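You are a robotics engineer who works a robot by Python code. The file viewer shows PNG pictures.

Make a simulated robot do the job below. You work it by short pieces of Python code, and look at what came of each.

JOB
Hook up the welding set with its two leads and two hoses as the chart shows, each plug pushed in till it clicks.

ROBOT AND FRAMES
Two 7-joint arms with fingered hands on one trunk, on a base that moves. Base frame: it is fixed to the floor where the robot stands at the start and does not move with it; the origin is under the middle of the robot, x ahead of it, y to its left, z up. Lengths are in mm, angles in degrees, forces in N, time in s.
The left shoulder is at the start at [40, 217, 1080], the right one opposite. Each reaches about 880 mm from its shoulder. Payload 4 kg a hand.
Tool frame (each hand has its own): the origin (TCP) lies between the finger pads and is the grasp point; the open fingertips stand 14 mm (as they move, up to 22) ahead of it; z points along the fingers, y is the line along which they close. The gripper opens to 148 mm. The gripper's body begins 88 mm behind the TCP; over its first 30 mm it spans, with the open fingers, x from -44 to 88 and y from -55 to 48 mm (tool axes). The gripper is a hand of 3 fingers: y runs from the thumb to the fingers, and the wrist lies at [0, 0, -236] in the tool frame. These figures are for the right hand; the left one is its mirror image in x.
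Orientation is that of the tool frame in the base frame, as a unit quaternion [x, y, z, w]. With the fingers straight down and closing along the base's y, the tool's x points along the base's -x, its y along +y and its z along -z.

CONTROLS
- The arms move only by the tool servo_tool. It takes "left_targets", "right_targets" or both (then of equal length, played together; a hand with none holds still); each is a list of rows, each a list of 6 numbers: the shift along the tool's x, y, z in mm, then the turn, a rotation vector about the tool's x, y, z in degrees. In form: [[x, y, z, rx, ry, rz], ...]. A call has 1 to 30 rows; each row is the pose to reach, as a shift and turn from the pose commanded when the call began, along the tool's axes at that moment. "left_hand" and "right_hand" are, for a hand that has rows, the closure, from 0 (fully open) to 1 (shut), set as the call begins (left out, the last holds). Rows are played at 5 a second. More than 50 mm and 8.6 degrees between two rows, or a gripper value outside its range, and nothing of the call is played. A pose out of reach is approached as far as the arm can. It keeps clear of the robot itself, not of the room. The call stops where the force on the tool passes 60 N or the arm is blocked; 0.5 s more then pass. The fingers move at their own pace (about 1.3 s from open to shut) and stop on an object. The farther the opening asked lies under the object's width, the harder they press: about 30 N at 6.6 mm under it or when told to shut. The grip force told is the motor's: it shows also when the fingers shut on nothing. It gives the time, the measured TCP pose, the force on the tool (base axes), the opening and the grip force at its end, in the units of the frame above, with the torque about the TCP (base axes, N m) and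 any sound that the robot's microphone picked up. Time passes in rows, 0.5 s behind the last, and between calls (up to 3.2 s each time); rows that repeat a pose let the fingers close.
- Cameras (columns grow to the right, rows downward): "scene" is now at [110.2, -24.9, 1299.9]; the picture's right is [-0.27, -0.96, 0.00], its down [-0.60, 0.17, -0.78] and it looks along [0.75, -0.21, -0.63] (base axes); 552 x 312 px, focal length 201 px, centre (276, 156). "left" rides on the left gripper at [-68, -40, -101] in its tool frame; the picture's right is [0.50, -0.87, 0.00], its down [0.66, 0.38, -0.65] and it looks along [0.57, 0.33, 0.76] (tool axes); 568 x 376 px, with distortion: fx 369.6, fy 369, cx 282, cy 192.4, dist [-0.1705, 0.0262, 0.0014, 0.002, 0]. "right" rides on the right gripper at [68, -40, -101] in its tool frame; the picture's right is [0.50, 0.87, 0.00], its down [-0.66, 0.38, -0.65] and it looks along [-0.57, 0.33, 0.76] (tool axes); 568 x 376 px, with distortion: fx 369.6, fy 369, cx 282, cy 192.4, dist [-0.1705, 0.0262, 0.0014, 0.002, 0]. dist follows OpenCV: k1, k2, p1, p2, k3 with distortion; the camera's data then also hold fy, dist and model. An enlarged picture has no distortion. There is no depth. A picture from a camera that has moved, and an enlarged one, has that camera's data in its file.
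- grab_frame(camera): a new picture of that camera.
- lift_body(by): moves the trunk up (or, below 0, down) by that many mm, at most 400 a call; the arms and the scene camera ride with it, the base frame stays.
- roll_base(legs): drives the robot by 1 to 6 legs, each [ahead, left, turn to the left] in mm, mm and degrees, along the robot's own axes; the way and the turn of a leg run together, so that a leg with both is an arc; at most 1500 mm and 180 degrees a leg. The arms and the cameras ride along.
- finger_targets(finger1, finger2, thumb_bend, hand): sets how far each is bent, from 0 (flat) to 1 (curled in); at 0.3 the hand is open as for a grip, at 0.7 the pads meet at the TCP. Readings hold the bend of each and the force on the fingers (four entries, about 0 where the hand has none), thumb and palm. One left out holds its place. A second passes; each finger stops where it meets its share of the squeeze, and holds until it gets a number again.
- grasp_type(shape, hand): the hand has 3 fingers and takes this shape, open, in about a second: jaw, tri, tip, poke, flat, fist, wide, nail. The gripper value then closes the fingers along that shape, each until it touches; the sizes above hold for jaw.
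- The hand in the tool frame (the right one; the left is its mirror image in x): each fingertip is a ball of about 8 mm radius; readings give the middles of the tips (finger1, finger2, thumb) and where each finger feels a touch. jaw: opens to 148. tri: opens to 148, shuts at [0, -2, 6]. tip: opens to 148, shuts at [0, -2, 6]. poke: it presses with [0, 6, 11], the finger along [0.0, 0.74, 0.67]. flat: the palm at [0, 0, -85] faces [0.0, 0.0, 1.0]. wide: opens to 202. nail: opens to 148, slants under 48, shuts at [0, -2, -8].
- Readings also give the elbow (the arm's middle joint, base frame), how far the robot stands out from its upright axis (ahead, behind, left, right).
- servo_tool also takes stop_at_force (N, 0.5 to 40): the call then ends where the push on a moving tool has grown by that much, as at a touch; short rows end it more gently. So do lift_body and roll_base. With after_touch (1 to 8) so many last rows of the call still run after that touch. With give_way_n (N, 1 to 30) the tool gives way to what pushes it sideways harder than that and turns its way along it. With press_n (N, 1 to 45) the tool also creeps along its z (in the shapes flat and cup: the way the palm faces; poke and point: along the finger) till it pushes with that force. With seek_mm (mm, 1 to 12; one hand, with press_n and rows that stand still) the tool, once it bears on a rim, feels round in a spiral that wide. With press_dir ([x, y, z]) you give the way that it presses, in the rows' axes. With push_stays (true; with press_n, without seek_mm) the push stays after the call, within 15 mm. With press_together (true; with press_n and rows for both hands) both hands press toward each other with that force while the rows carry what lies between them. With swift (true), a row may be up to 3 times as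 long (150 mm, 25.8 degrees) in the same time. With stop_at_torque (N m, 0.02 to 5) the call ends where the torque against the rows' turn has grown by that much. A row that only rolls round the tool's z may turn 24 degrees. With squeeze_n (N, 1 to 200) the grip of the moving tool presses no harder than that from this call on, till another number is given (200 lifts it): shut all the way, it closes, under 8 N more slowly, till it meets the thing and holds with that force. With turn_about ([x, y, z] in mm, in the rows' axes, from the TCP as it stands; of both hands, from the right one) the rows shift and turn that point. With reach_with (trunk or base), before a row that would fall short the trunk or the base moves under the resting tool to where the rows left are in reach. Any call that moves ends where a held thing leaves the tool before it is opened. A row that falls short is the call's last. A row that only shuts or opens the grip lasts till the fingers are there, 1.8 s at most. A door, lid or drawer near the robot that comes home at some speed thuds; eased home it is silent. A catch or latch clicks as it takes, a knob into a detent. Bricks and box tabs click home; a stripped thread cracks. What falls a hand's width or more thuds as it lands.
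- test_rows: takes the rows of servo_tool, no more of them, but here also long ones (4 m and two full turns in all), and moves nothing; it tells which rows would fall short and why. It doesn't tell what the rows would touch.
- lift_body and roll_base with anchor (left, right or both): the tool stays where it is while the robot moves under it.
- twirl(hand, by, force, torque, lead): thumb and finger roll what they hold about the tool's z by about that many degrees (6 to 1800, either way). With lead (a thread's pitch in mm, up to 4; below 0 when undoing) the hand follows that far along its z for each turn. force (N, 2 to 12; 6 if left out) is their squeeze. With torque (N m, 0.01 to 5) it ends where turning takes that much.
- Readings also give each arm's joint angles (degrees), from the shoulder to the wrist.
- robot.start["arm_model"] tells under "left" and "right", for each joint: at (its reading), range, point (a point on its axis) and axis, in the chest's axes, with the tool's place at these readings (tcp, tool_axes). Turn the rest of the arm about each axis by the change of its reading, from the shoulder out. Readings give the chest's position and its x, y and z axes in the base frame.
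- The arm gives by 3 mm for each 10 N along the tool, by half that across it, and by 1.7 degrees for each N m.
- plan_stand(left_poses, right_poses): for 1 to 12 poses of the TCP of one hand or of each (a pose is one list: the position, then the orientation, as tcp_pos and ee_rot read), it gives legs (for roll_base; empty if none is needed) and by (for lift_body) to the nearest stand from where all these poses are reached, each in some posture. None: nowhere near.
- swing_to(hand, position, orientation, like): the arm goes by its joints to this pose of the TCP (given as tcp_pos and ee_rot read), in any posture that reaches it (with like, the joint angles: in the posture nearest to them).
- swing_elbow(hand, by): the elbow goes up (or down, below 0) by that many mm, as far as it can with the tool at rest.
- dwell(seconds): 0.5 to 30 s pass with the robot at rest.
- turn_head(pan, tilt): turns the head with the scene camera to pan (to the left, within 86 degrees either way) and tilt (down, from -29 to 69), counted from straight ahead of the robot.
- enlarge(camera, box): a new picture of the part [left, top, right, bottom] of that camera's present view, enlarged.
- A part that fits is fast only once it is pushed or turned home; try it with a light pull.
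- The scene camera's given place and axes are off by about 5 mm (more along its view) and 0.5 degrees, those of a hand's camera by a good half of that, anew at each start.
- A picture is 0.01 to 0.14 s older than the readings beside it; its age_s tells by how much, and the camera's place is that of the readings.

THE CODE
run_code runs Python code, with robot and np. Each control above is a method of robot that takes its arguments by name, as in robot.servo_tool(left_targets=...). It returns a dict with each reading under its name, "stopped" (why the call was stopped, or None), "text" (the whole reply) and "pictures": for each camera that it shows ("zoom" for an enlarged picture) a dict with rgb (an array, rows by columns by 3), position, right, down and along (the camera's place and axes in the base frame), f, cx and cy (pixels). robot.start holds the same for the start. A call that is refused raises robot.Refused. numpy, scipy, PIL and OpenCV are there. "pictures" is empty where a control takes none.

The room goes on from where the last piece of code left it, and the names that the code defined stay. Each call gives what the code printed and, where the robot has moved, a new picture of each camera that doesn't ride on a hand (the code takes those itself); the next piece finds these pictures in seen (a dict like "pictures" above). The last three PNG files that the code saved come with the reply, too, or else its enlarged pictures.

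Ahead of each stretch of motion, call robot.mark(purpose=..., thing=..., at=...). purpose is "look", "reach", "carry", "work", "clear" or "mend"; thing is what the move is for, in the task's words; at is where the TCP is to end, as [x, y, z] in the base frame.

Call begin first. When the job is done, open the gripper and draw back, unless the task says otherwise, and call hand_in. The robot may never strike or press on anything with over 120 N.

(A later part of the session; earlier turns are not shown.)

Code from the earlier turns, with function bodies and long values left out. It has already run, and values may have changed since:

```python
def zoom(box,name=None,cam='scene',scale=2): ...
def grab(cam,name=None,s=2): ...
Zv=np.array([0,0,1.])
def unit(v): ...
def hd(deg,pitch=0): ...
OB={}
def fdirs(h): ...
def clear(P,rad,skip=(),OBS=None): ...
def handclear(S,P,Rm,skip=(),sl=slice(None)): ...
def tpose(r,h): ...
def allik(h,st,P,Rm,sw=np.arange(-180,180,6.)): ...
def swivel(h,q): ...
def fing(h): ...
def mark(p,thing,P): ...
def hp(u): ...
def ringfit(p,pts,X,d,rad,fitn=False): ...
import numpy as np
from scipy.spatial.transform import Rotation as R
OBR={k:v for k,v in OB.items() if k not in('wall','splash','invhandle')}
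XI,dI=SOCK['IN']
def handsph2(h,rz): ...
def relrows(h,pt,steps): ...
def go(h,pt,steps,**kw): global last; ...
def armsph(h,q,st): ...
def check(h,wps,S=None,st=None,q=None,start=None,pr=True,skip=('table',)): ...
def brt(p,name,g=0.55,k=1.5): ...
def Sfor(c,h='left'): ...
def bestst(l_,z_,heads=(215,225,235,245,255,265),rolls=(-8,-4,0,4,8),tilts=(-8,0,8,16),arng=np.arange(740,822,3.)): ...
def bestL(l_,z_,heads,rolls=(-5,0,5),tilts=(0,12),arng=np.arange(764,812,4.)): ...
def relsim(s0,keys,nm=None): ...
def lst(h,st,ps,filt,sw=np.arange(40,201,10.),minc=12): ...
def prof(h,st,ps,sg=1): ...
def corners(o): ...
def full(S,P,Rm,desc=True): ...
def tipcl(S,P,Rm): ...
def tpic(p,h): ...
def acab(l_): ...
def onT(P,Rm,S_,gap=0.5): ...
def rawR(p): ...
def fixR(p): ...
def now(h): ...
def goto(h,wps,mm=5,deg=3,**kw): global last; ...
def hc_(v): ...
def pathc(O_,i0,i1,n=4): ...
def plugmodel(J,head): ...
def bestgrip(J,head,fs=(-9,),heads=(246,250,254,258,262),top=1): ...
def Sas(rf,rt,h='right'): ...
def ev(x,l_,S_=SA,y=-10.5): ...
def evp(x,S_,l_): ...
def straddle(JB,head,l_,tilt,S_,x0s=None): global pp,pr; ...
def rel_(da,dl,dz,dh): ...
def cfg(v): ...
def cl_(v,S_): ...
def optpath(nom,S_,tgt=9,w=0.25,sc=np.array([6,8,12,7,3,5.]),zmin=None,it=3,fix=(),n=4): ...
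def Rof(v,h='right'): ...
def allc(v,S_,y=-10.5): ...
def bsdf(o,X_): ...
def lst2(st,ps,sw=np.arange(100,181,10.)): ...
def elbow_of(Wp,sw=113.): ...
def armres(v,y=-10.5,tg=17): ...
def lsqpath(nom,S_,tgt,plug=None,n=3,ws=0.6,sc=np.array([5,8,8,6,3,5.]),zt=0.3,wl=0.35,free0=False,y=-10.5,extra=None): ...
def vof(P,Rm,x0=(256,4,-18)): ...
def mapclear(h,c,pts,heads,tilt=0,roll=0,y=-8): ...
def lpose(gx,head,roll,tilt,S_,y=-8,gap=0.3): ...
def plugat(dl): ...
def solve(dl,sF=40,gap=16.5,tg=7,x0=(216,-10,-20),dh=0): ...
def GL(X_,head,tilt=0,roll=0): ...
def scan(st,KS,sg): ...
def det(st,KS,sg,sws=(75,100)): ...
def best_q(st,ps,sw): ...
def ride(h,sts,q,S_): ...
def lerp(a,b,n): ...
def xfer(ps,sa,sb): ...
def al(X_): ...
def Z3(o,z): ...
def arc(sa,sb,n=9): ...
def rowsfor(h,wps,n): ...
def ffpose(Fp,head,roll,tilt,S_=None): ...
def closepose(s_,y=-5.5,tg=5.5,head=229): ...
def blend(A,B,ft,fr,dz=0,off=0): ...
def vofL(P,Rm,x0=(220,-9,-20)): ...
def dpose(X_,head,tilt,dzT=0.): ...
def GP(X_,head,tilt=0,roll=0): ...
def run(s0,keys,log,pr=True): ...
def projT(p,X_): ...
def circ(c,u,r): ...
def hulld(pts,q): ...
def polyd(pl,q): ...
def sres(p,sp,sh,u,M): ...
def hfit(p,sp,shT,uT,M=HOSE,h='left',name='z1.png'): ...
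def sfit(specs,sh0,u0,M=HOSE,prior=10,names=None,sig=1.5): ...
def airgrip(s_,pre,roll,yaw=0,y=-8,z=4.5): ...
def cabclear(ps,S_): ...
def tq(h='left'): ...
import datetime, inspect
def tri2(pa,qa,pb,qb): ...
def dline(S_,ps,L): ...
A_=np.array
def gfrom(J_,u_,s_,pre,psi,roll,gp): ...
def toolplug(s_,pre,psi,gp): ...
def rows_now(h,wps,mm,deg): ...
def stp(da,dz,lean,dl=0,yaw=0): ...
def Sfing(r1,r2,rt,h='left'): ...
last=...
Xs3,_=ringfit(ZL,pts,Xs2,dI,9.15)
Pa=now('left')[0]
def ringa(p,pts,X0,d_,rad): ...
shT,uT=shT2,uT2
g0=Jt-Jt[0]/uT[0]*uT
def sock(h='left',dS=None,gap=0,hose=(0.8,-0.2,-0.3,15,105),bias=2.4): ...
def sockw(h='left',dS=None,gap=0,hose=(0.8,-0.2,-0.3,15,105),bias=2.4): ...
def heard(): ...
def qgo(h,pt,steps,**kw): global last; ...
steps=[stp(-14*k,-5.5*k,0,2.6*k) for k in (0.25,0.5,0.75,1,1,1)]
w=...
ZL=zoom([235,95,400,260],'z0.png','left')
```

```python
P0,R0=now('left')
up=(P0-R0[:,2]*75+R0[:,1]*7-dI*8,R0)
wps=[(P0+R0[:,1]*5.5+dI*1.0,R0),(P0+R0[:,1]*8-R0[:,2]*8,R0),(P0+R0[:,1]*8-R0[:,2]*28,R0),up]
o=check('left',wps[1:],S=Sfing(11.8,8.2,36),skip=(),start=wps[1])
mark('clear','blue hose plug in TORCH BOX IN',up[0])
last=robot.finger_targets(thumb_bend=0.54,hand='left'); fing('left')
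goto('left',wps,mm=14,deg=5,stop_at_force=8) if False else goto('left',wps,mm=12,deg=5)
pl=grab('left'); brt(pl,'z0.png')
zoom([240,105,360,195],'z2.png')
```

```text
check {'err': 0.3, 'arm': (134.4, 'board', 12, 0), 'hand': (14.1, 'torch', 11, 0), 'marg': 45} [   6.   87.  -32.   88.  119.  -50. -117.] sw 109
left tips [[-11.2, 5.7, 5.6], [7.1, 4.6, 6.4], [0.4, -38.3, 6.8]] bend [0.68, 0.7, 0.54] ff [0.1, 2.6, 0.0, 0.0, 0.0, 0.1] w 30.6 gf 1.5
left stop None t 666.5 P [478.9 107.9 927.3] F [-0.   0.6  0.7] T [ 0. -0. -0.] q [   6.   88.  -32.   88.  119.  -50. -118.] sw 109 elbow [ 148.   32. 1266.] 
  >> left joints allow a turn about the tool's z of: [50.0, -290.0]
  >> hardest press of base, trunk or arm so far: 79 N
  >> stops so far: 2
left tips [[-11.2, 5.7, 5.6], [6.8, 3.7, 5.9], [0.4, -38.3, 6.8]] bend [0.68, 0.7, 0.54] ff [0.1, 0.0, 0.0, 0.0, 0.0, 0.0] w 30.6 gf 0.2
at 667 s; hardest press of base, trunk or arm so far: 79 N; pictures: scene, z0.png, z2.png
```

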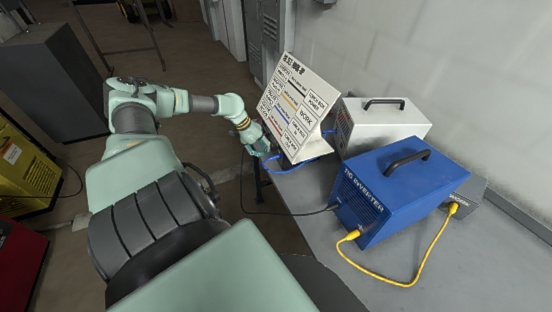

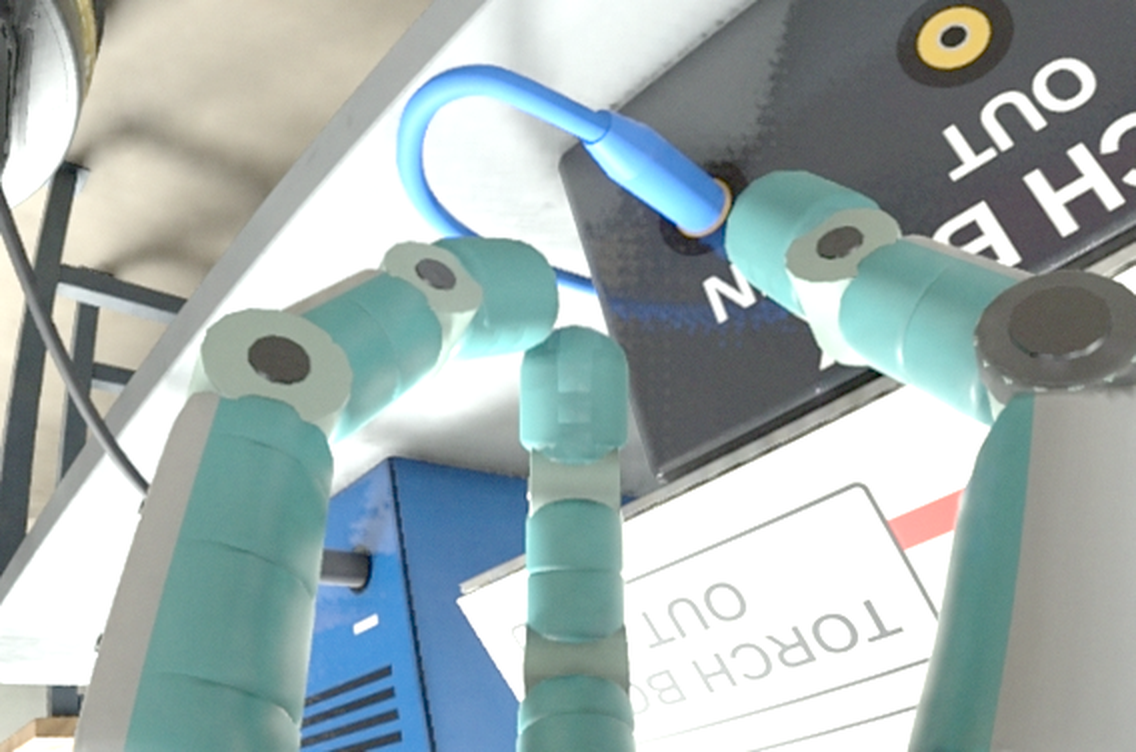

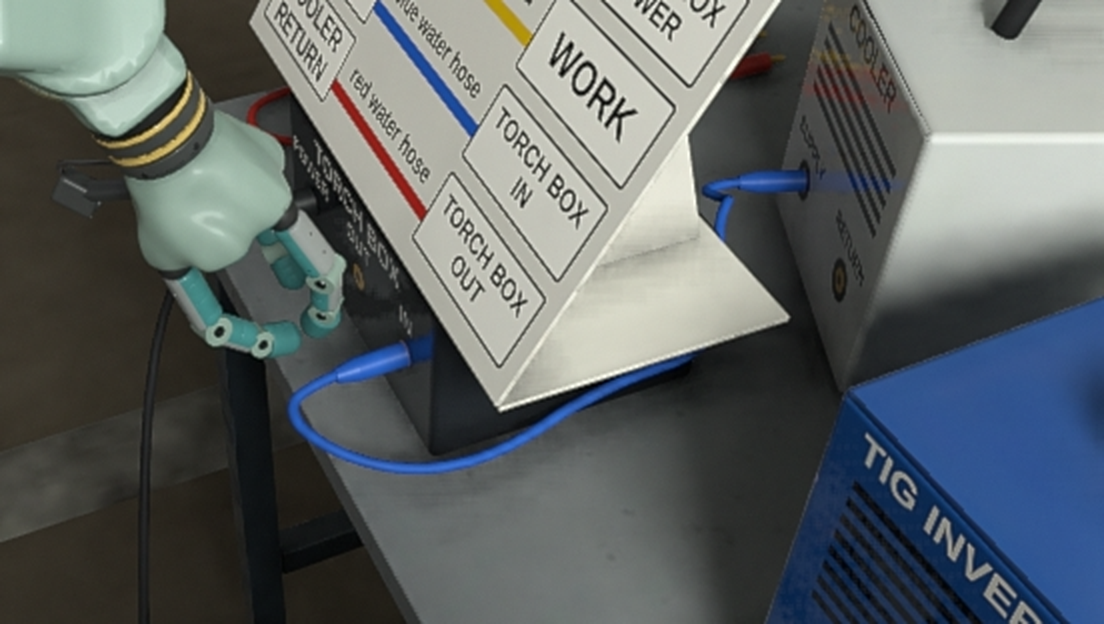

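```python
ZA=zoom([420,0,530,75],'z0.png','left'); brt(ZA,'z0.png')
ZB=zoom([290,45,400,135],'z2.png','left'); brt(ZB,'z2.png')
ZC=zoom([312,105,352,160],'z3.png'); brt(ZC,'z3.png')
```

```text
at 667 s; hardest press of base, trunk or arm so far: 79 N; pictures: z0.png, z2.png, z3.png
```

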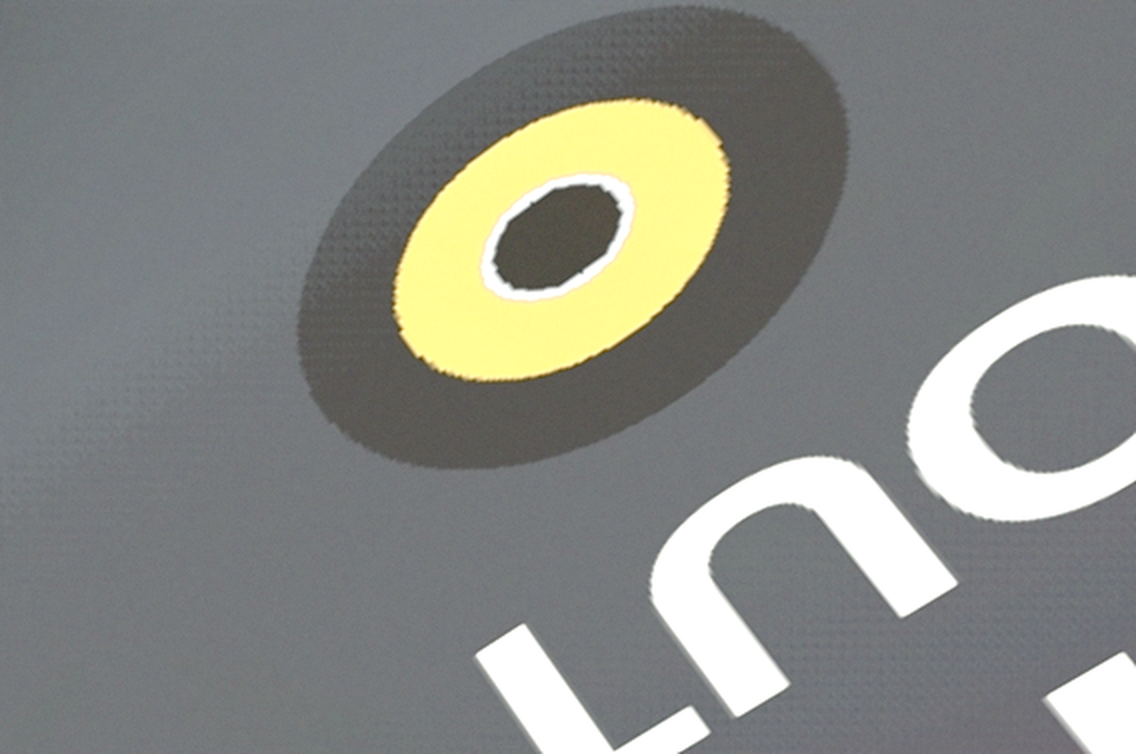

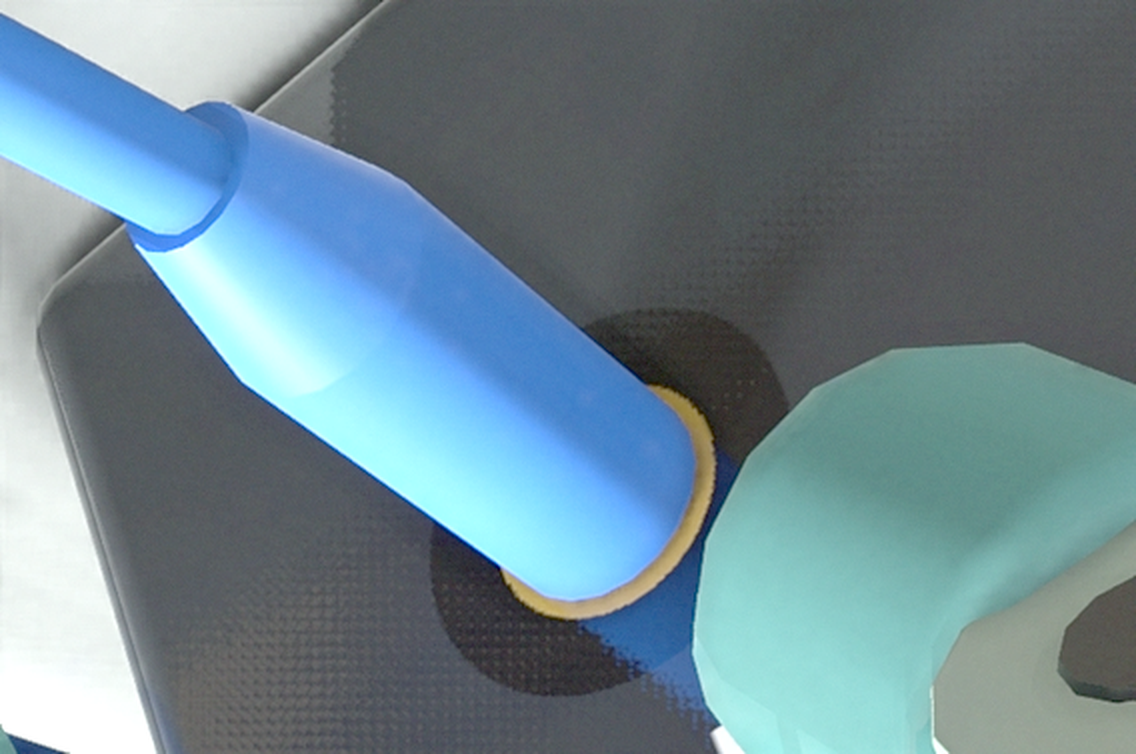

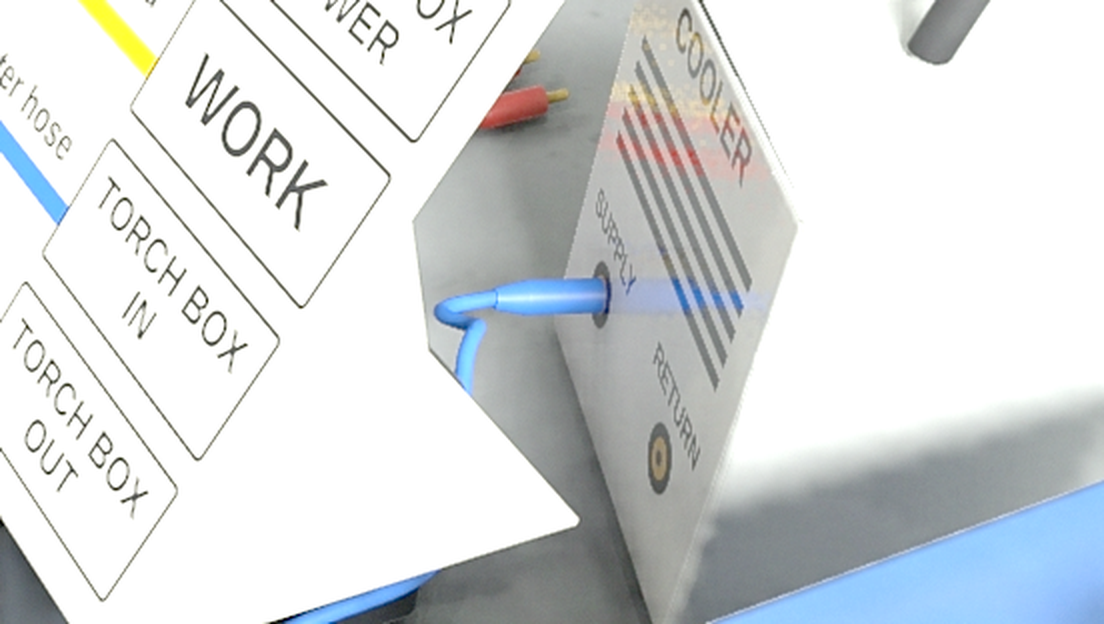

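```python
ptsO=[(297,335),(312,395),(360,447),(440,468),(550,457),(660,412),(760,328),(828,228),(849,130),(825,58),(760,16),(670,6),(560,32),(440,100),(350,195),(305,280)]
XO,nO=ringfit(ZA,ptsO,A_([555,193,861.]),dI,15.2,fitn=True)
XO,_=ringfit(ZA,ptsO,A_([555,193,861.]),hd(0),15.2)
ptsO2=[(393,300),(415,358),(490,380),(590,358),(680,292),(728,190),(700,118),(630,98),(520,128),(430,205)]
XO2,_=ringfit(ZA,ptsO2,XO,hd(0),9.15)
ptsI=[(430,555),(445,630),(490,680),(560,695),(630,682),(590,325),(660,308),(730,325),(775,375),(790,410)]
XI2,_=ringfit(ZB,ptsI,Xs3,hd(0),15.2)
print('dir',hp(unit(np.cross(XO-XI2,Zv))),np.linalg.norm(XO-XI2))
spB=dict(body=[(128,235),(186,310),(243,383),(370,474),(502,567),(545,596),(590,598),(640,570),(680,520),(696,465),(685,420),(650,388),(525,283),(403,180),(320,140),(225,102)],rear=[(246,125),(240,180),(205,232),(160,251)],ring=[(300,394),(340,382)])
sh_,u_=sfit([(ZB,spB)],XI2,hd(0)); print(sh_,hp(u_))
print(OB if 'OB' in globals() else None)
```

```text
ring [554.6 189.3 860.3] (359.2, 1.0) rms 0.08
ring [555.9 189.4 859.3] (0.0, 0.0) rms 0.13
ring [552.9 189.  861.5] (0.0, 0.0) rms 0.09
ring [552.9 108.5 860.4] (0.0, 0.0) rms 0.16
dir (357.9, 0.0) 80.96579612909258
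res px [0, 0, 0, 0, 0, 1, 1, -1, -1, 1, 1, 0, 0, 0, 1, -1, 0, 0, 1, 1, 2, 3] sd [0.6, 0.2, 0.4, 0.1, 0.3]
[551.  109.1 861.1] (359.4, 1.6)
{'table': ('b', array([ 873.5, -187.5,  786. ]), array([[0., 1., 0.],
       [1., 0., 0.],
       [0., 0., 1.]]), array([697.5, 381.5,  16. ])), 'torch': ('b', array([652.7, 192.6, 867.5]), array([[ 0.,  1.,  0.],
       [ 1., -0.,  0.],
       [ 0.,  0.,  1.]]), array([129.1,  98. ,  63.5])), 'chartbase': ('b', array([650.7, 194.4, 933. ]), array([[ 0.,  1.,  0.],
       [ 1., -0.,  0.],
       [ 0.,  0.,  1.]]), array([210.2,  95.5,   3. ])), 'board': ('b', array([ 628.3,  195.3, 1065.2]), array([[ 0. ,  1. ,  0. ],
       [ 0.5, -0. ,  0.9],
       [ 0.9, -0. , -0.5]]), array([212. , 150.5,   3. ])), 'ribL': ('t', array([[ 737.,  316.,  935.],
       [ 562.,  323.,  935.],
       [ 693.,  318., 1168.]]), array([ 0.,  1., -0.]), 4), 'ribR': ('t', array([[ 725.,   66.,  935.],
       [ 549.,   74.,  935.],
       [ 680.,   68., 1168.]]), array([0., 1., 0.]), 4), 'cooler': ('b', array([1017.8,   43.9,  911.5]), array([[ 0.4,  0.9,  0. ],
       [ 0.9, -0.4,  0. ],
       [ 0. ,  0. ,  1. ]]), array([106.5, 153.5, 107.5])), 'coolhandle': ('b', array([1016. ,   18.6, 1043.5]), array([[ 0.4,  0.9,  0. ],
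       [ 0.9, -0.4,  0. ],
       [ 0. ,  0. ,  1. ]]), array([ 9.8, 70. , 24.5])), 'inverter': ('b', array([ 798.2, -255. ,  926. ]), array([[0., 1., 0.],
       [1., 0., 0.],
       [0., 0., 1.]]), array([ 99. , 158.2, 124. ])), 'invhandle': ('b', array([ 800. , -255. , 1073.5]), array([[0., 1., 0.],
       [1., 0., 0.],
       [0., 0., 1.]]), array([10. , 70. , 24.5])), 'work': ('b', array([1104.5, -342.5,  854.5]), array([[ 0.9,  0.4,  0. ],
       [-0.4,  0.9,  0. ],
       [ 0. ,  0. ,  1. ]]), array([80. , 49. , 52.5])), 'splash': ('b', array([1252., -185.,  828.]), array([[0., 1., 0.],
       [1., 0., 0.],
       [0., 0., 1.]]), array([695.,   6.,  24.])), 'wall': ('b', array([1360.,    0., 1500.]), array([[0., 1., 0.],
       [1., 0., 0.],
       [0., 0., 1.]]), array([3000.,   50., 1500.]))}
at 667 s; hardest press of base, trunk or arm so far: 79 N; pictures: none, as the robot has not moved
```

```python
XOut=A_([553.3,189.3,861.]); XIn=A_([552.,108.8,861.]); dI=hd(-0.7); lf=np.cross(Zv,dI)
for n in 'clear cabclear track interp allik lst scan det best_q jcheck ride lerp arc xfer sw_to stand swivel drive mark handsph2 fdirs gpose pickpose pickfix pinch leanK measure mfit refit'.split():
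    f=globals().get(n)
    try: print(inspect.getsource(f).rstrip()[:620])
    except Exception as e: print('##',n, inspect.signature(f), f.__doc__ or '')
```

```text
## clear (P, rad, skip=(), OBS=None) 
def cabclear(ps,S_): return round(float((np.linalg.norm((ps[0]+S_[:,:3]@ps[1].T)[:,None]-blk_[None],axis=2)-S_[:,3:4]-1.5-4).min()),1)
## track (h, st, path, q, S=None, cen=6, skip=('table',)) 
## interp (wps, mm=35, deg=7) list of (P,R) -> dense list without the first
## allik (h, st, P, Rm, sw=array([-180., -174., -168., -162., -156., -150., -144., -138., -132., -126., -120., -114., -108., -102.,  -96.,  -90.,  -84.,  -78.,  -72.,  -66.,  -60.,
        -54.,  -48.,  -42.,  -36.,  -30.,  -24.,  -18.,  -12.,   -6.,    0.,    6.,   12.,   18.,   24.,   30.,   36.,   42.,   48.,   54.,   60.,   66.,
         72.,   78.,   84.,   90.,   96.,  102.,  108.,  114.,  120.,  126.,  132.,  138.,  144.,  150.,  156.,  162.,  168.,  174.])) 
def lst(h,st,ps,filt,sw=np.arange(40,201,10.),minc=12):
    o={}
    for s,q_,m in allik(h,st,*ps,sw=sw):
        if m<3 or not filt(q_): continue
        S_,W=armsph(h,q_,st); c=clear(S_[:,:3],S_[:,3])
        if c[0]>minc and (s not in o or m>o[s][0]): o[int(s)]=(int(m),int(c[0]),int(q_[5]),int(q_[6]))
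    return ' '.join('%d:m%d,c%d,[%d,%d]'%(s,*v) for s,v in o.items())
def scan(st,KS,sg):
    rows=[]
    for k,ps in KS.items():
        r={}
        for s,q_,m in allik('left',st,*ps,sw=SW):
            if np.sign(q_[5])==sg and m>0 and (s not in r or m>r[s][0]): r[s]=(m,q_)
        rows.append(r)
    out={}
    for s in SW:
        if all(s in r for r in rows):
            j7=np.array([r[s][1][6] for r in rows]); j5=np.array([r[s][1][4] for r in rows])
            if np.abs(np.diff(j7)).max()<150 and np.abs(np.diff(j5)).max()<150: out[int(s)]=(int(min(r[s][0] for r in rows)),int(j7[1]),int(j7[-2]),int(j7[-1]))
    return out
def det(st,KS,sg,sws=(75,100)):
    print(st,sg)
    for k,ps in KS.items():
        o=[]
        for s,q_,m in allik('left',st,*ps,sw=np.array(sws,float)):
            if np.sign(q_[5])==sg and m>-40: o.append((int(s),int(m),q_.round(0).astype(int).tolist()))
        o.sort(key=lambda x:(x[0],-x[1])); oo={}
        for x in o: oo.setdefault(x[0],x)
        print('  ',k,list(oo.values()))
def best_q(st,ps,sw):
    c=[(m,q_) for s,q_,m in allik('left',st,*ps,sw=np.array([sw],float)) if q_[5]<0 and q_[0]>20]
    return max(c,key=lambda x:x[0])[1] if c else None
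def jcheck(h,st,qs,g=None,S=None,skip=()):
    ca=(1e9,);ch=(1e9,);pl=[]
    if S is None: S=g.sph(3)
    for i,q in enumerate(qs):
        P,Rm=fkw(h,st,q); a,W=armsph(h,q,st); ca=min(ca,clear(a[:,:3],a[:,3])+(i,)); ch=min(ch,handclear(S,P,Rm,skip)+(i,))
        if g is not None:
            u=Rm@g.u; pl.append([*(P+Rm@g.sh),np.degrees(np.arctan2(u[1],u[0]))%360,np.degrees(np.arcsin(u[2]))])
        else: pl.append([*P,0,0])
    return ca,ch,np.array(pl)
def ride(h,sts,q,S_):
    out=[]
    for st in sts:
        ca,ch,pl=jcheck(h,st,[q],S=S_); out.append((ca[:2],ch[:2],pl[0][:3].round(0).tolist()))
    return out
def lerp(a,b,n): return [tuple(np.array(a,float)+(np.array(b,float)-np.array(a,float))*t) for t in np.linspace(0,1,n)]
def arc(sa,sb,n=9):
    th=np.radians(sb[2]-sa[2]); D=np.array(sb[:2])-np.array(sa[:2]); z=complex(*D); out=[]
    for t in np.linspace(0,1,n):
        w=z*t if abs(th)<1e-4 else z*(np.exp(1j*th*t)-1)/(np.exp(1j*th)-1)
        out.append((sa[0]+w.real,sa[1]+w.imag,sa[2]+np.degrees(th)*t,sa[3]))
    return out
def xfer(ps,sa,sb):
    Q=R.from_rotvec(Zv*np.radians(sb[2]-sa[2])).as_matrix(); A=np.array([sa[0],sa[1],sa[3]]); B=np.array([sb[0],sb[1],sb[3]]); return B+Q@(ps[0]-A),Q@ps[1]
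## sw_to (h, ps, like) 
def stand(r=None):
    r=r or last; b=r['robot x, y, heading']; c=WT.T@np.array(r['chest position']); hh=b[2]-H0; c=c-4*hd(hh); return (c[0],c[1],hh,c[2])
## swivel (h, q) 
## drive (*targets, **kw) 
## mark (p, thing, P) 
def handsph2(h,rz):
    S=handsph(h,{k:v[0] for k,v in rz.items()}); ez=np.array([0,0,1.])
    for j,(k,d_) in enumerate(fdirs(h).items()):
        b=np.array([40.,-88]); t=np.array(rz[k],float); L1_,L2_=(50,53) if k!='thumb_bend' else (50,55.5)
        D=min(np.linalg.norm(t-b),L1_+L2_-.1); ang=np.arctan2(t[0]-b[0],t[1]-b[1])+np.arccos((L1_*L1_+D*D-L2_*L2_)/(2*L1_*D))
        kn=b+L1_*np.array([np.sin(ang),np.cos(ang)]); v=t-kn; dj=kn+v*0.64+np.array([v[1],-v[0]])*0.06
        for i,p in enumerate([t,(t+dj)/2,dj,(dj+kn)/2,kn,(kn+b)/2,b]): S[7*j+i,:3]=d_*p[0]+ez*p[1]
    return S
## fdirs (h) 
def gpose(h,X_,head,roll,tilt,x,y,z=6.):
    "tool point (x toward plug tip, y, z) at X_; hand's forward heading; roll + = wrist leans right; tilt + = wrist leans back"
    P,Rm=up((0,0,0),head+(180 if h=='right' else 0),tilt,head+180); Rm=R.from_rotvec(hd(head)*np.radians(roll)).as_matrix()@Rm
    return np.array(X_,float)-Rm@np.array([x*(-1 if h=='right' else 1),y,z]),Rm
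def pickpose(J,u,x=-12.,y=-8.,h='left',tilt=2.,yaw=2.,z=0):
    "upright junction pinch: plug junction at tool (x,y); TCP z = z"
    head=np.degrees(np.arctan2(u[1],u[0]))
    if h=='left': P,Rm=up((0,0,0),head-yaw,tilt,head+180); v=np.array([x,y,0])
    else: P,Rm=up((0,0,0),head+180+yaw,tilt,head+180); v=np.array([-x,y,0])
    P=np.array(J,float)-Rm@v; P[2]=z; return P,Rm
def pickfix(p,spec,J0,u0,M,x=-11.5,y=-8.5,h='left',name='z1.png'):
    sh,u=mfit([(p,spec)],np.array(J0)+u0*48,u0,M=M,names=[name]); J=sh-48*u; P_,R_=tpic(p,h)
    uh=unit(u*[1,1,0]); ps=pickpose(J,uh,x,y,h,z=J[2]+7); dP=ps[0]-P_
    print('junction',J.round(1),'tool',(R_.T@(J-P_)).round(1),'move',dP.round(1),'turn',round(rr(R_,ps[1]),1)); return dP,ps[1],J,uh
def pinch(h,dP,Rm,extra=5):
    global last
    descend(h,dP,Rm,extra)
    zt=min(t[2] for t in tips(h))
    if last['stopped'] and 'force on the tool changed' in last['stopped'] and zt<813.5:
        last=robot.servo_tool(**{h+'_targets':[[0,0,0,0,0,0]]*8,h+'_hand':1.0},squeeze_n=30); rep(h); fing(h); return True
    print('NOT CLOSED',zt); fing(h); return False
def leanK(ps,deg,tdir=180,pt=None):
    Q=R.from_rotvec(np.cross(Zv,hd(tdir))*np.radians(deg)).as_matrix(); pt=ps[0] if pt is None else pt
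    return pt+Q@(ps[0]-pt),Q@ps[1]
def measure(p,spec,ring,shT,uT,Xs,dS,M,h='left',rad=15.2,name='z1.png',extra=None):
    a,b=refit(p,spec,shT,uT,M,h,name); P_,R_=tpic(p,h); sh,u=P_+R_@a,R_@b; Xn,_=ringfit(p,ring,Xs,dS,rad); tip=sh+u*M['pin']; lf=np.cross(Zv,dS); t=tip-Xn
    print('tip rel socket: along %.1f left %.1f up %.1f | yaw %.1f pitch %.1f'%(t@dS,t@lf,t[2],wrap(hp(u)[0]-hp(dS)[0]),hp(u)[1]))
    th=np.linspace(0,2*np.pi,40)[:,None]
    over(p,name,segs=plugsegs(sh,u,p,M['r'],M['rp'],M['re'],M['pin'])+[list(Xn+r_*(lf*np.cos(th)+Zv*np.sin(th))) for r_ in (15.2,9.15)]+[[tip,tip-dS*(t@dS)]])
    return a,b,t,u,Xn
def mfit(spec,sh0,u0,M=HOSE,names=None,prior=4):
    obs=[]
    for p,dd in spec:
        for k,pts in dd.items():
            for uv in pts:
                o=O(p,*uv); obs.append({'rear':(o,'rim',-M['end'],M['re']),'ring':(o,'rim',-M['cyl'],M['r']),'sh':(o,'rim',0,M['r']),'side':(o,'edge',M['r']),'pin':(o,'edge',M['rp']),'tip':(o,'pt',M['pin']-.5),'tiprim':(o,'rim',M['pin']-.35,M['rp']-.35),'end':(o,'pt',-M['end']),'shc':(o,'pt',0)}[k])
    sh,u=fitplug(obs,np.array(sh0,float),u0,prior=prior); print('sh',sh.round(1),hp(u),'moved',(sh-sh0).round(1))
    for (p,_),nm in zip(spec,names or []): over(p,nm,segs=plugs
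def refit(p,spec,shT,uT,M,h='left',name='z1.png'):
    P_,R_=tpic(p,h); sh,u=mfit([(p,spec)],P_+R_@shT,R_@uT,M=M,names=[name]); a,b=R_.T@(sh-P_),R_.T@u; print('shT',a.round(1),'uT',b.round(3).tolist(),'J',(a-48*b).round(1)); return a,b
at 667 s; hardest press of base, trunk or arm so far: 79 N; pictures: none, as the robot has not moved
```

```python
np.set_printoptions(precision=3,suppress=True); print(OB['torch']); np.set_printoptions(precision=1)
Qb=R.from_rotvec(Zv*np.radians(2.0)).as_matrix(); c0=A_([552.4,193.3,0]); c1=A_([553.3,189.3,0])
if 'OB_old' not in globals():
    OB_old=dict(OB)
    for k in ('torch','chartbase','board'):
        t,c,ax,hs=OB[k]; OB[k]=(t,c1+Qb@(c-c0),ax@Qb.T,hs)
    for k in ('ribL','ribR'):
        t,pp,n,th=OB[k]; OB[k]=(t,c1+(pp-c0)@Qb.T,Qb@n,th)
print(OB['torch'],OB['ribR'])
def hpose(h,J_,u_,s_,pre,psi,roll,gp=(0,-4,4.),rev=False):
    sx=(1 if h=='left' else -1)*(-1 if rev else 1); p_,q_=np.radians(pre),np.radians(psi)
    ut=np.array([sx*np.cos(p_)*np.cos(q_),-np.cos(p_)*np.sin(q_),np.sin(p_)])
    zt=unit(np.array([0,0,1.])-ut*ut[2]); Ft=np.c_[ut,np.cross(zt,ut),zt]
    zw=unit(-Zv+u_*u_[2]); zw=R.from_rotvec(u_*np.radians(roll)).apply(zw); Fw=np.c_[u_,np.cross(zw,u_),zw]
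    Rm=Fw@Ft.T; return J_+s_*u_-Rm@np.array(gp),Rm
XR=A_([854.5,53.9,860.]); dR=hd(336.3)
def SG(h):
    S_=handsph2(h,{k:(r_,6.) for k,r_ in zip(fdirs(h),(11,11,18))}).copy(); S_[[4,11,18],3]+=2; return S_
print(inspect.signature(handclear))
for h in ('left','right'):
  for rev in (False,True):
    for psi in (-6,8):
      for pre in (20,26,32):
        row=[]
        for roll in (-45,-30,-15,0,15,30,45,60):
            c=min(handclear(SG(h),*hpose(h,XR-(48+g)*dR,dR,s_,pre,psi,roll,rev=rev),()) for g,s_ in ((21,16),(10,17),(0,20)))
            row.append('%d%s%d'%(c[0],c[1][:4],c[2]))
        print(h,'rev' if rev else '',psi,pre,' '.join('%10s'%r for r in row))
```

```text
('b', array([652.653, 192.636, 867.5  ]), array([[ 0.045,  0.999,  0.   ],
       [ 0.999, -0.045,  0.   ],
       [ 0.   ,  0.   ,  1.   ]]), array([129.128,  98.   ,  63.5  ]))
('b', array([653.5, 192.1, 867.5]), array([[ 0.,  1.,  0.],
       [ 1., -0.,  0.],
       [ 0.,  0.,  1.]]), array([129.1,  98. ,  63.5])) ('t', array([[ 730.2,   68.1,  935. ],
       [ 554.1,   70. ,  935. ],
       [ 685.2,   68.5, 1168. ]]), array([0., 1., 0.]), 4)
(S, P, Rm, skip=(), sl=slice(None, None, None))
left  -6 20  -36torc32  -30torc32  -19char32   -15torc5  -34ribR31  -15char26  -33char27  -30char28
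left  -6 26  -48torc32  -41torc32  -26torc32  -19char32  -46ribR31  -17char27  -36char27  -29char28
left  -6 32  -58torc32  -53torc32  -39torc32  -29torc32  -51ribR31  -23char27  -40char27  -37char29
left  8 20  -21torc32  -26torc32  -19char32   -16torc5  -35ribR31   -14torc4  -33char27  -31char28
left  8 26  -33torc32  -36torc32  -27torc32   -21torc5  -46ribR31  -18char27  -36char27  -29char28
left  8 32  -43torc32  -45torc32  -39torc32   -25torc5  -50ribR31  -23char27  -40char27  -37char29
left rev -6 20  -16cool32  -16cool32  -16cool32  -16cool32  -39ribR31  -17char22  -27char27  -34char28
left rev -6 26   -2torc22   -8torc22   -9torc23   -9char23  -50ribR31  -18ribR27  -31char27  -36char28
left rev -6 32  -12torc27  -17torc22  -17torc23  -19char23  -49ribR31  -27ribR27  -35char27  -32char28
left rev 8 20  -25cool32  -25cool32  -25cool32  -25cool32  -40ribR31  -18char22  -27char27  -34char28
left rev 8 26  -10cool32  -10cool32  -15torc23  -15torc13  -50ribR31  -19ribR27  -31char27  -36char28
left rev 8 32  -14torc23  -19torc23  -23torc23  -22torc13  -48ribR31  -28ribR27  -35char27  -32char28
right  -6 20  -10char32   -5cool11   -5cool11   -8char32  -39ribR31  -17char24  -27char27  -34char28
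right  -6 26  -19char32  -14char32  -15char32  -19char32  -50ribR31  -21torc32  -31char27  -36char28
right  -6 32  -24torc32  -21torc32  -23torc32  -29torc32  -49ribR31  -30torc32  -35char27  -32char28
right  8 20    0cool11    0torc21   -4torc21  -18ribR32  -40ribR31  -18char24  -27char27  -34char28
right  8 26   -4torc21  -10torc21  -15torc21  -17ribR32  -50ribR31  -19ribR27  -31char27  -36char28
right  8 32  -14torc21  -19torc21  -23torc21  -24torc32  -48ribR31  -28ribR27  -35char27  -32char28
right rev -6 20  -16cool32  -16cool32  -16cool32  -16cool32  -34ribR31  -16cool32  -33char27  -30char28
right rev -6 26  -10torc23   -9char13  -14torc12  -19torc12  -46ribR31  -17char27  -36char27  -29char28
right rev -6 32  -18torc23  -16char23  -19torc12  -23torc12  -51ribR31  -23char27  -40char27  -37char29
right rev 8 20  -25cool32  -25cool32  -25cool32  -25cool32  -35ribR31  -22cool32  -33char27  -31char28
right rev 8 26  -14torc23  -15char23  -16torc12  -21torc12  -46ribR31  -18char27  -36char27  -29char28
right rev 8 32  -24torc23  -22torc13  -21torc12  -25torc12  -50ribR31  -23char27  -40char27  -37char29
at 667 s; hardest press of base, trunk or arm so far: 79 N; pictures: none, as the robot has not moved
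```

```python
def SG(h,rev=False,r=(11,9,18)):
    # r: rear finger, front finger, thumb
    ks=list(fdirs(h)); sx=(1 if h=='left' else -1)*(-1 if rev else 1); fd=fdirs(h)
    rr_={k:(r[2] if abs(fd[k][0])<0.1 else (r[1] if fd[k][0]*sx>0 else r[0]),6.) for k in ks}
    S_=handsph2(h,rr_).copy(); S_[[4,11,18],3]+=4; return S_
res=[]
for h in ('left','right'):
  for rev in (False,True):
    S_=SG(h,rev)
    for s_ in (12,16):
     for psi in (-8,0,8,16):
      for pre in (10,14,18,22,26,32,40):
        for roll in list(range(-75,20,10))+[75,85,95]:
            c=min(handclear(S_,*hpose(h,XR-(48+g)*dR,dR,s_+ds,pre,psi,roll,rev=rev),()) for g,ds in ((19,0),(0,4)))
            res.append((round(c[0],1),h,rev,s_,psi,pre,roll,c[1],c[2]))
res.sort(reverse=True)
for s_ in (16,12):
  for psi in (0,8,16):
    for r_ in [r for r in res if r[3]==s_ and r[4]==psi][:5]: print(r_)
print([r for r in res if r[6]>70][:6])
```

```text
(-1.7, 'right', False, 16, 0, 22, -25, 'chartbase', 32)
(-2.8, 'right', False, 16, 0, 22, -35, 'chartbase', 32)
(-3.8, 'right', False, 16, 0, 22, -15, 'torch', 21)
(-5.1, 'right', False, 16, 0, 18, -15, 'cooler', 11)
(-5.1, 'right', False, 16, 0, 18, -25, 'cooler', 11)
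(1.7, 'right', False, 16, 8, 22, -45, 'cooler', 11)
(0.0, 'right', False, 16, 8, 22, -35, 'torch', 21)
(-1.8, 'right', False, 16, 8, 18, -25, 'cooler', 11)
(-1.8, 'right', False, 16, 8, 18, -35, 'cooler', 11)
(-1.8, 'right', False, 16, 8, 18, -45, 'cooler', 11)
(2.5, 'right', False, 16, 16, 22, -55, 'chartbase', 33)
(2.2, 'right', False, 16, 16, 18, -35, 'cooler', 11)
(2.2, 'right', False, 16, 16, 18, -45, 'cooler', 11)
(2.2, 'right', False, 16, 16, 18, -55, 'cooler', 11)
(1.0, 'right', False, 16, 16, 18, -65, 'chartbase', 32)
(-1.1, 'right', False, 12, 0, 18, -15, 'cooler', 11)
(-1.1, 'right', False, 12, 0, 18, -25, 'cooler', 11)
(-1.1, 'right', False, 12, 0, 18, -35, 'cooler', 11)
(-1.1, 'right', False, 12, 0, 18, -45, 'cooler', 11)
(-2.0, 'left', True, 12, 0, 26, -55, 'cooler', 32)
(2.2, 'right', False, 12, 8, 18, -35, 'cooler', 11)
(2.2, 'right', False, 12, 8, 18, -45, 'cooler', 11)
(0.0, 'right', False, 12, 8, 22, -45, 'torch', 21)
(-0.3, 'right', False, 12, 8, 18, -55, 'chartbase', 33)
(-1.1, 'right', False, 12, 8, 14, -25, 'cooler', 11)
(3.9, 'right', False, 12, 16, 18, -55, 'torch', 4)
(3.4, 'right', False, 12, 16, 18, -45, 'torch', 4)
(2.9, 'right', False, 12, 16, 14, -25, 'cooler', 11)
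(2.9, 'right', False, 12, 16, 14, -35, 'cooler', 11)
(2.9, 'right', False, 12, 16, 14, -45, 'cooler', 11)
[(-7.2, 'right', False, 16, -8, 22, 75, 'torch', 5), (-7.2, 'left', True, 16, -8, 22, 75, 'torch', 12), (-7.9, 'right', False, 16, -8, 18, 85, 'cooler', 11), (-7.9, 'right', False, 16, -8, 18, 75, 'cooler', 11), (-7.9, 'left', True, 16, -8, 18, 85, 'cooler', 4), (-7.9, 'left', True, 16, -8, 18, 75, 'cooler', 4)]
at 667 s; hardest press of base, trunk or arm so far: 79 N; pictures: none, as the robot has not moved
```

```python
print(OBR if 'OBR' in globals() else None)
def retpose(g,nose,pre=21,psi=10,roll=-30,s_=16):
    "g: shoulder's distance from the face"
    u_=hd(336.3,nose); tip=XR+(16-g)*dR; return hpose('right',tip-64*u_,u_,s_,pre,psi,roll)
SRt=SG('right')
for roll in (-20,-30,-40):
  for pre in (19,22):
    print(roll,pre,[('%d%s%d'%(c[0],c[1][:4],c[2])) for c in [handclear(SRt,*retpose(g,n,pre,10,roll,s_),()) for g,n,s_ in ((20,-7,16),(12,-5,16),(7,-2,16),(4,0,17),(0,0,20))]])
KR=[retpose(20,-7),retpose(0,0,s_=20),hpose('right',A_([971,357,810.]),hd(0),17,15,5,0),hpose('right',A_([1000,398,810.]),hd(0),17,15,5,0)]
def feas(h,st,poses,sw=np.arange(-180,180,10.),minc=15):
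    out=[]
    for ps in poses:
        r={}
        for s,q_,m in allik(h,st,*ps,sw=sw):
            if m<6: continue
            S_,W=armsph(h,q_,st); c=clear(S_[:,:3],S_[:,3])
            if c[0]>minc:
                key=(int(s),int(np.sign(q_[5])),int(np.sign(q_[1]>0)))
                if key not in r or m>r[key][0]: r[key]=(m,c[0],q_)
        out.append(r)
    return out
import time; t0=time.time()
for st in [(a_,l_,h_,z_) for a_ in (750,850,920) for l_ in (765,) for h_ in (-70,-90,-110) for z_ in (1180,1290)]:
    o=feas('right',st,KR); com=set(o[0])&set(o[1])
    best=max(com,key=lambda k:min(o[0][k][0],o[1][k][0])) if com else None
    print(st,[len(x) for x in o],best,(int(min(o[0][best][0],o[1][best][0])),int(o[1][best][1]),o[1][best][2].round(0).tolist()) if best else '')
print(time.time()-t0)
```

```text
{'table': ('b', array([ 875., -185.,  786.]), array([[0., 1., 0.],
       [1., 0., 0.],
       [0., 0., 1.]]), array([695., 380.,  16.])), 'torch': ('b', array([651.2, 192.6, 867.5]), array([[ 0.,  1.,  0.],
       [ 1., -0.,  0.],
       [ 0.,  0.,  1.]]), array([129.1,  98. ,  63.5])), 'chartbase': ('b', array([649.2, 194.4, 933. ]), array([[ 0.,  1.,  0.],
       [ 1., -0.,  0.],
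       [ 0.,  0.,  1.]]), array([210.2,  95.5,   3. ])), 'board': ('b', array([ 628.3,  195.3, 1065.2]), array([[ 0. ,  1. ,  0. ],
       [ 0.5, -0. ,  0.9],
       [ 0.9, -0. , -0.5]]), array([212. , 150.5,   3. ])), 'ribL': ('t', array([[ 737.,  316.,  935.],
       [ 562.,  323.,  935.],
       [ 693.,  318., 1168.]]), array([ 0.,  1., -0.]), 4), 'ribR': ('t', array([[ 725.,   66.,  935.],
       [ 549.,   74.,  935.],
       [ 680.,   68., 1168.]]), array([0., 1., 0.]), 4), 'cooler': ('b', array([1017.8,   43.9,  911.5]), array([[ 0.4,  0.9,  0. ],
       [ 0.9, -0.4,  0. ],
       [ 0. ,  0. ,  1. ]]), array([106.5, 153.5, 107.5])), 'coolhandle': ('b', array([1016. ,   18.6, 1043.5]), array([[ 0.4,  0.9,  0. ],
       [ 0.9, -0.4,  0. ],
       [ 0. ,  0. ,  1. ]]), array([ 9.8, 70. , 24.5])), 'inverter': ('b', array([ 800.5, -255.5,  926.5]), array([[0., 1., 0.],
       [1., 0., 0.],
       [0., 0., 1.]]), array([ 97.5, 157.5, 122.5])), 'work': ('b', array([1104. , -314. ,  859.5]), array([[0., 1., 0.],
       [1., 0., 0.],
       [0., 0., 1.]]), array([52. , 80. , 55.5]))}
-20 19 ['6ribR32', '4ribR32', '4ribR32', '4ribR32', '0cool11']
-20 22 ['5torc6', '4ribR32', '5ribR32', '4ribR32', '2ribR32']
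-30 19 ['9torc4', '13cool11', '10cool11', '7cool11', '0cool11']
-30 22 ['5torc21', '9torc21', '10torc21', '7char32', '2cool11']
-40 19 ['9torc4', '14cool11', '10cool11', '7cool11', '0cool11']
-40 22 ['7torc21', '12torc21', '11char32', '6char32', '2cool11']
Traceback (most recent call last):
  File "code562", line 24, in <module>
    o=feas('right',st,KR); com=set(o[0])&set(o[1])
  File "code562", line 18, in feas
    key=(int(s),int(np.sign(q_[5])),int(np.sign(q_[1]>0)))
                                        ~~~~~~~^^^^^^^^^
numpy._core._exceptions._UFuncNoLoopError: ufunc 'sign' did not contain a loop with signature matching types <class 'numpy.dtypes.BoolDType'> -> None
at 667 s; hardest press of base, trunk or arm so far: 79 N; pictures: none, as the robot has not moved
```

```python
def feas(h,st,poses,sw=np.arange(-180,180,10.),minc=15):
    out=[]
    for ps in poses:
        r={}
        for s,q_,m in allik(h,st,*ps,sw=sw):
            if m<6: continue
            S_,W=armsph(h,q_,st); c=clear(S_[:,:3],S_[:,3])
            if c[0]>minc:
                key=(int(s),int(np.sign(q_[5])))
                if key not in r or m>r[key][0]: r[key]=(m,c[0],q_)
        out.append(r)
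    return out
KR[0]=retpose(20,-7,20,10,-35); KR[1]=retpose(0,0,22,10,-35,20)
t0=time.time()
for st in [(a_,l_,h_,z_) for a_ in (750,850,920) for l_ in (765,) for h_ in (-70,-90,-110) for z_ in (1180,1290)]:
    o=feas('right',st,KR); com=set(o[0])&set(o[1]); s_=''
    for sg in (-1,1):
        cc=[k for k in com if k[1]==sg]
        if cc:
            b=max(cc,key=lambda k:min(o[0][k][0],o[1][k][0])); s_+=' %s m%d c%d %s'%(b,min(o[0][b][0],o[1][b][0]),o[1][b][1],o[1][b][2].round(0).astype(int).tolist())
    print(st,[len(x) for x in o],s_)
print(time.time()-t0); print(last['right_joint angles'],swivel('right',np.array(last['right_joint angles'])))
```

```text
(750, 765, -70, 1180) [0, 0, 2, 2] 
(750, 765, -70, 1290) [0, 0, 4, 5] 
(750, 765, -90, 1180) [0, 0, 0, 0] 
(750, 765, -90, 1290) [0, 0, 0, 0] 
(750, 765, -110, 1180) [0, 0, 0, 0] 
(750, 765, -110, 1290) [0, 0, 0, 0] 
(850, 765, -70, 1180) [0, 0, 0, 0] 
(850, 765, -70, 1290) [4, 2, 6, 9]  (-30, -1) m6 c36 [29, -16, 27, 85, 7, -78, -158] (-30, 1) m6 c36 [29, -16, 27, 85, 143, 78, -22]
(850, 765, -90, 1180) [0, 0, 2, 2] 
(850, 765, -90, 1290) [2, 0, 6, 6] 
(850, 765, -110, 1180) [0, 0, 0, 0] 
(850, 765, -110, 1290) [0, 0, 0, 0] 
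(920, 765, -70, 1180) [4, 4, 0, 0]  (-20, -1) m15 c28 [33, -7, 25, 101, 26, -109, -146] (-20, 1) m15 c28 [33, -7, 25, 101, 136, 109, -36]
(920, 765, -70, 1290) [4, 6, 9, 10]  (-20, -1) m15 c33 [26, -7, 26, 89, 19, -84, -157] (-20, 1) m13 c33 [26, -7, 26, 89, 151, 84, -25]
(920, 765, -90, 1180) [0, 0, 2, 3] 
(920, 765, -90, 1290) [6, 4, 10, 12]  (-10, -1) m11 c22 [34, -11, 0, 67, 16, -72, -150] (-10, 1) m7 c22 [34, -11, 0, 67, 156, 72, -10]
(920, 765, -110, 1180) [0, 0, 3, 7] 
(920, 765, -110, 1290) [0, 0, 9, 10] 
8.08832311630249
[71.4, 102.1, -101.0, 133.5, -122.8, 81.0, -37.1] 111.82461880835609
at 667 s; hardest press of base, trunk or arm so far: 79 N; pictures: none, as the robot has not moved
```

```python
t0=time.time()
for st in [(a_,765,h_,z_) for a_ in (880,930,980) for h_ in (-35,-50,-65,-80) for z_ in (1240,1320)]:
    o=feas('right',st,KR,sw=np.arange(-90,180,10.)); com=set(o[0])&set(o[1]); s_=''
    for sg in (-1,1):
        cc=sorted(k for k in com if k[1]==sg)
        if cc:
            b=max(cc,key=lambda k:min(o[0][k][0],o[1][k][0],o[1][k][1]/2)); s_+=' %s[%d..%d] m%d c%d %s'%(b,cc[0][0],cc[-1][0],min(o[0][b][0],o[1][b][0]),o[1][b][1],o[1][b][2].round(0).astype(int).tolist())
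    pk=sorted(set(k[0] for k in o[2]))
    print(st,(pk[0],pk[-1]) if pk else None,s_)
print(time.time()-t0)
```

```text
(880, 765, -35, 1240) None  (-20, -1)[-90..170] m18 c39 [20, 2, 65, 116, 34, -108, -154] (-30, 1)[-90..-10] m22 c55 [27, 0, 72, 116, 142, 108, -52]
(880, 765, -35, 1320) (-20, 130)  (-80, -1)[-90..-10] m21 c43 [56, -1, 113, 105, 14, -83, 139] (-90, 1)[-90..-20] m18 c41 [62, 2, 121, 105, 146, 81, -97]
(880, 765, -50, 1240) None  (-20, -1)[-30..-20] m20 c32 [23, -3, 44, 109, 26, -102, -150] (-20, 1)[-50..-20] m20 c32 [23, -3, 44, 109, 143, 102, -34]
(880, 765, -50, 1320) (-20, 130)  (-20, -1)[-90..-20] m13 c39 [19, -4, 46, 98, 21, -83, -159] (-30, 1)[-90..-20] m12 c55 [24, -8, 54, 98, 151, 82, -35]
(880, 765, -65, 1240) (10, 10)  (-30, -1)[-30..-20] m9 c43 [31, -13, 34, 98, 15, -93, -158] (-30, 1)[-30..-20] m9 c43 [31, -13, 34, 98, 139, 93, -34]
(880, 765, -65, 1320) (-20, 130)  (-20, -1)[-30..-20] m15 c29 [23, -7, 27, 87, 14, -77, -155] (-20, 1)[-30..-20] m12 c29 [23, -7, 27, 87, 151, 77, -18]
(880, 765, -80, 1240) (-10, 10) 
(880, 765, -80, 1320) (-10, 40)  (-10, -1)[-20..-10] m14 c20 [29, -7, 4, 71, 13, -70, -146] (-20, 1)[-20..-10] m9 c30 [30, -13, 13, 71, 151, 69, -12]
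(930, 765, -35, 1240) None  (-10, -1)[-90..0] m22 c30 [13, 8, 67, 115, 44, -110, -149] (-40, 1)[-90..0] m24 c52 [34, 3, 86, 115, 140, 112, -70]
(930, 765, -35, 1320) (-10, 40)  (-70, -1)[-90..0] m25 c35 [50, 3, 111, 104, 20, -91, 145] (-70, 1)[-90..-30] m18 c35 [50, 3, 111, 104, 146, 91, -89]
(930, 765, -50, 1240) (20, 20)  (-20, -1)[-90..-10] m17 c48 [23, 0, 51, 110, 32, -105, -155] (-30, 1)[-90..-10] m18 c59 [29, -4, 58, 110, 142, 105, -50]
(930, 765, -50, 1320) (-20, 130)  (-10, -1)[-90..-10] m15 c32 [13, 2, 45, 99, 29, -85, -156] (-90, 1)[-90..-20] m13 c47 [63, -8, 112, 99, 144, 77, -94]
(930, 765, -65, 1240) (20, 20)  (-20, -1)[-30..-20] m17 c35 [27, -5, 32, 100, 25, -98, -153] (-20, 1)[-40..-20] m17 c35 [27, -5, 32, 100, 145, 98, -33]
(930, 765, -65, 1320) (-20, 130)  (-10, -1)[-20..-10] m19 c21 [20, 0, 25, 89, 23, -80, -153] (-30, 1)[-40..-10] m11 c55 [27, -10, 42, 89, 152, 79, -35]
(930, 765, -80, 1240) (10, 20)  (-20, -1)[-20..-20] m11 c26 [32, -11, 17, 86, 19, -90, -153] (-20, 1)[-20..-20] m11 c26 [32, -11, 17, 86, 146, 90, -26]
(930, 765, -80, 1320) (-10, 130)  (-10, -1)[-20..0] m17 c27 [28, -5, 9, 75, 18, -72, -152] (-20, 1)[-30..-20] m9 c39 [29, -10, 18, 75, 155, 72, -20]
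(980, 765, -35, 1240) None  (-10, -1)[-60..0] m17 c33 [12, 11, 75, 114, 50, -113, -154] (-40, 1)[-60..-10] m24 c41 [34, 8, 92, 114, 140, 117, -78]
(980, 765, -35, 1320) (-90, 140)  (-60, -1)[-90..10] m21 c30 [43, 8, 110, 103, 26, -98, 151] (-60, 1)[-90..-40] m17 c30 [43, 8, 110, 103, 147, 98, -89]
(980, 765, -50, 1240) None  (-10, -1)[-90..0] m21 c39 [17, 7, 51, 109, 42, -107, -151] (-40, 1)[-90..-10] m20 c55 [35, -3, 72, 109, 140, 108, -67]
(980, 765, -50, 1320) (-20, 50)  (-90, -1)[-90..0] m20 c38 [63, -1, 116, 98, 9, -83, 126] (-90, 1)[-90..-30] m20 c38 [63, -1, 116, 98, 142, 83, -101]
(980, 765, -65, 1240) (20, 20)  (-20, -1)[-20..-10] m14 c53 [27, -2, 38, 100, 30, -101, -158] (-20, 1)[-50..-10] m16 c53 [27, -2, 38, 100, 148, 101, -40]
(980, 765, -65, 1320) (-20, 50)  (-10, -1)[-60..0] m12 c40 [19, 2, 32, 89, 28, -82, -159] (-40, 1)[-60..-30] m11 c65 [32, -11, 57, 89, 152, 82, -51]
(980, 765, -80, 1240) (20, 20)  (-20, -1)[-20..-10] m14 c43 [32, -8, 22, 88, 24, -92, -158] (-20, 1)[-30..-10] m14 c43 [32, -8, 22, 88, 149, 92, -33]
(980, 765, -80, 1320) (-20, 50)  (-10, -1)[-20..0] m13 c39 [27, -2, 15, 76, 23, -74, -158] (-30, 1)[-30..-20] m9 c56 [31, -12, 32, 76, 154, 74, -35]
13.503819465637207
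at 667 s; hardest press of base, trunk or arm so far: 79 N; pictures: none, as the robot has not moved
```

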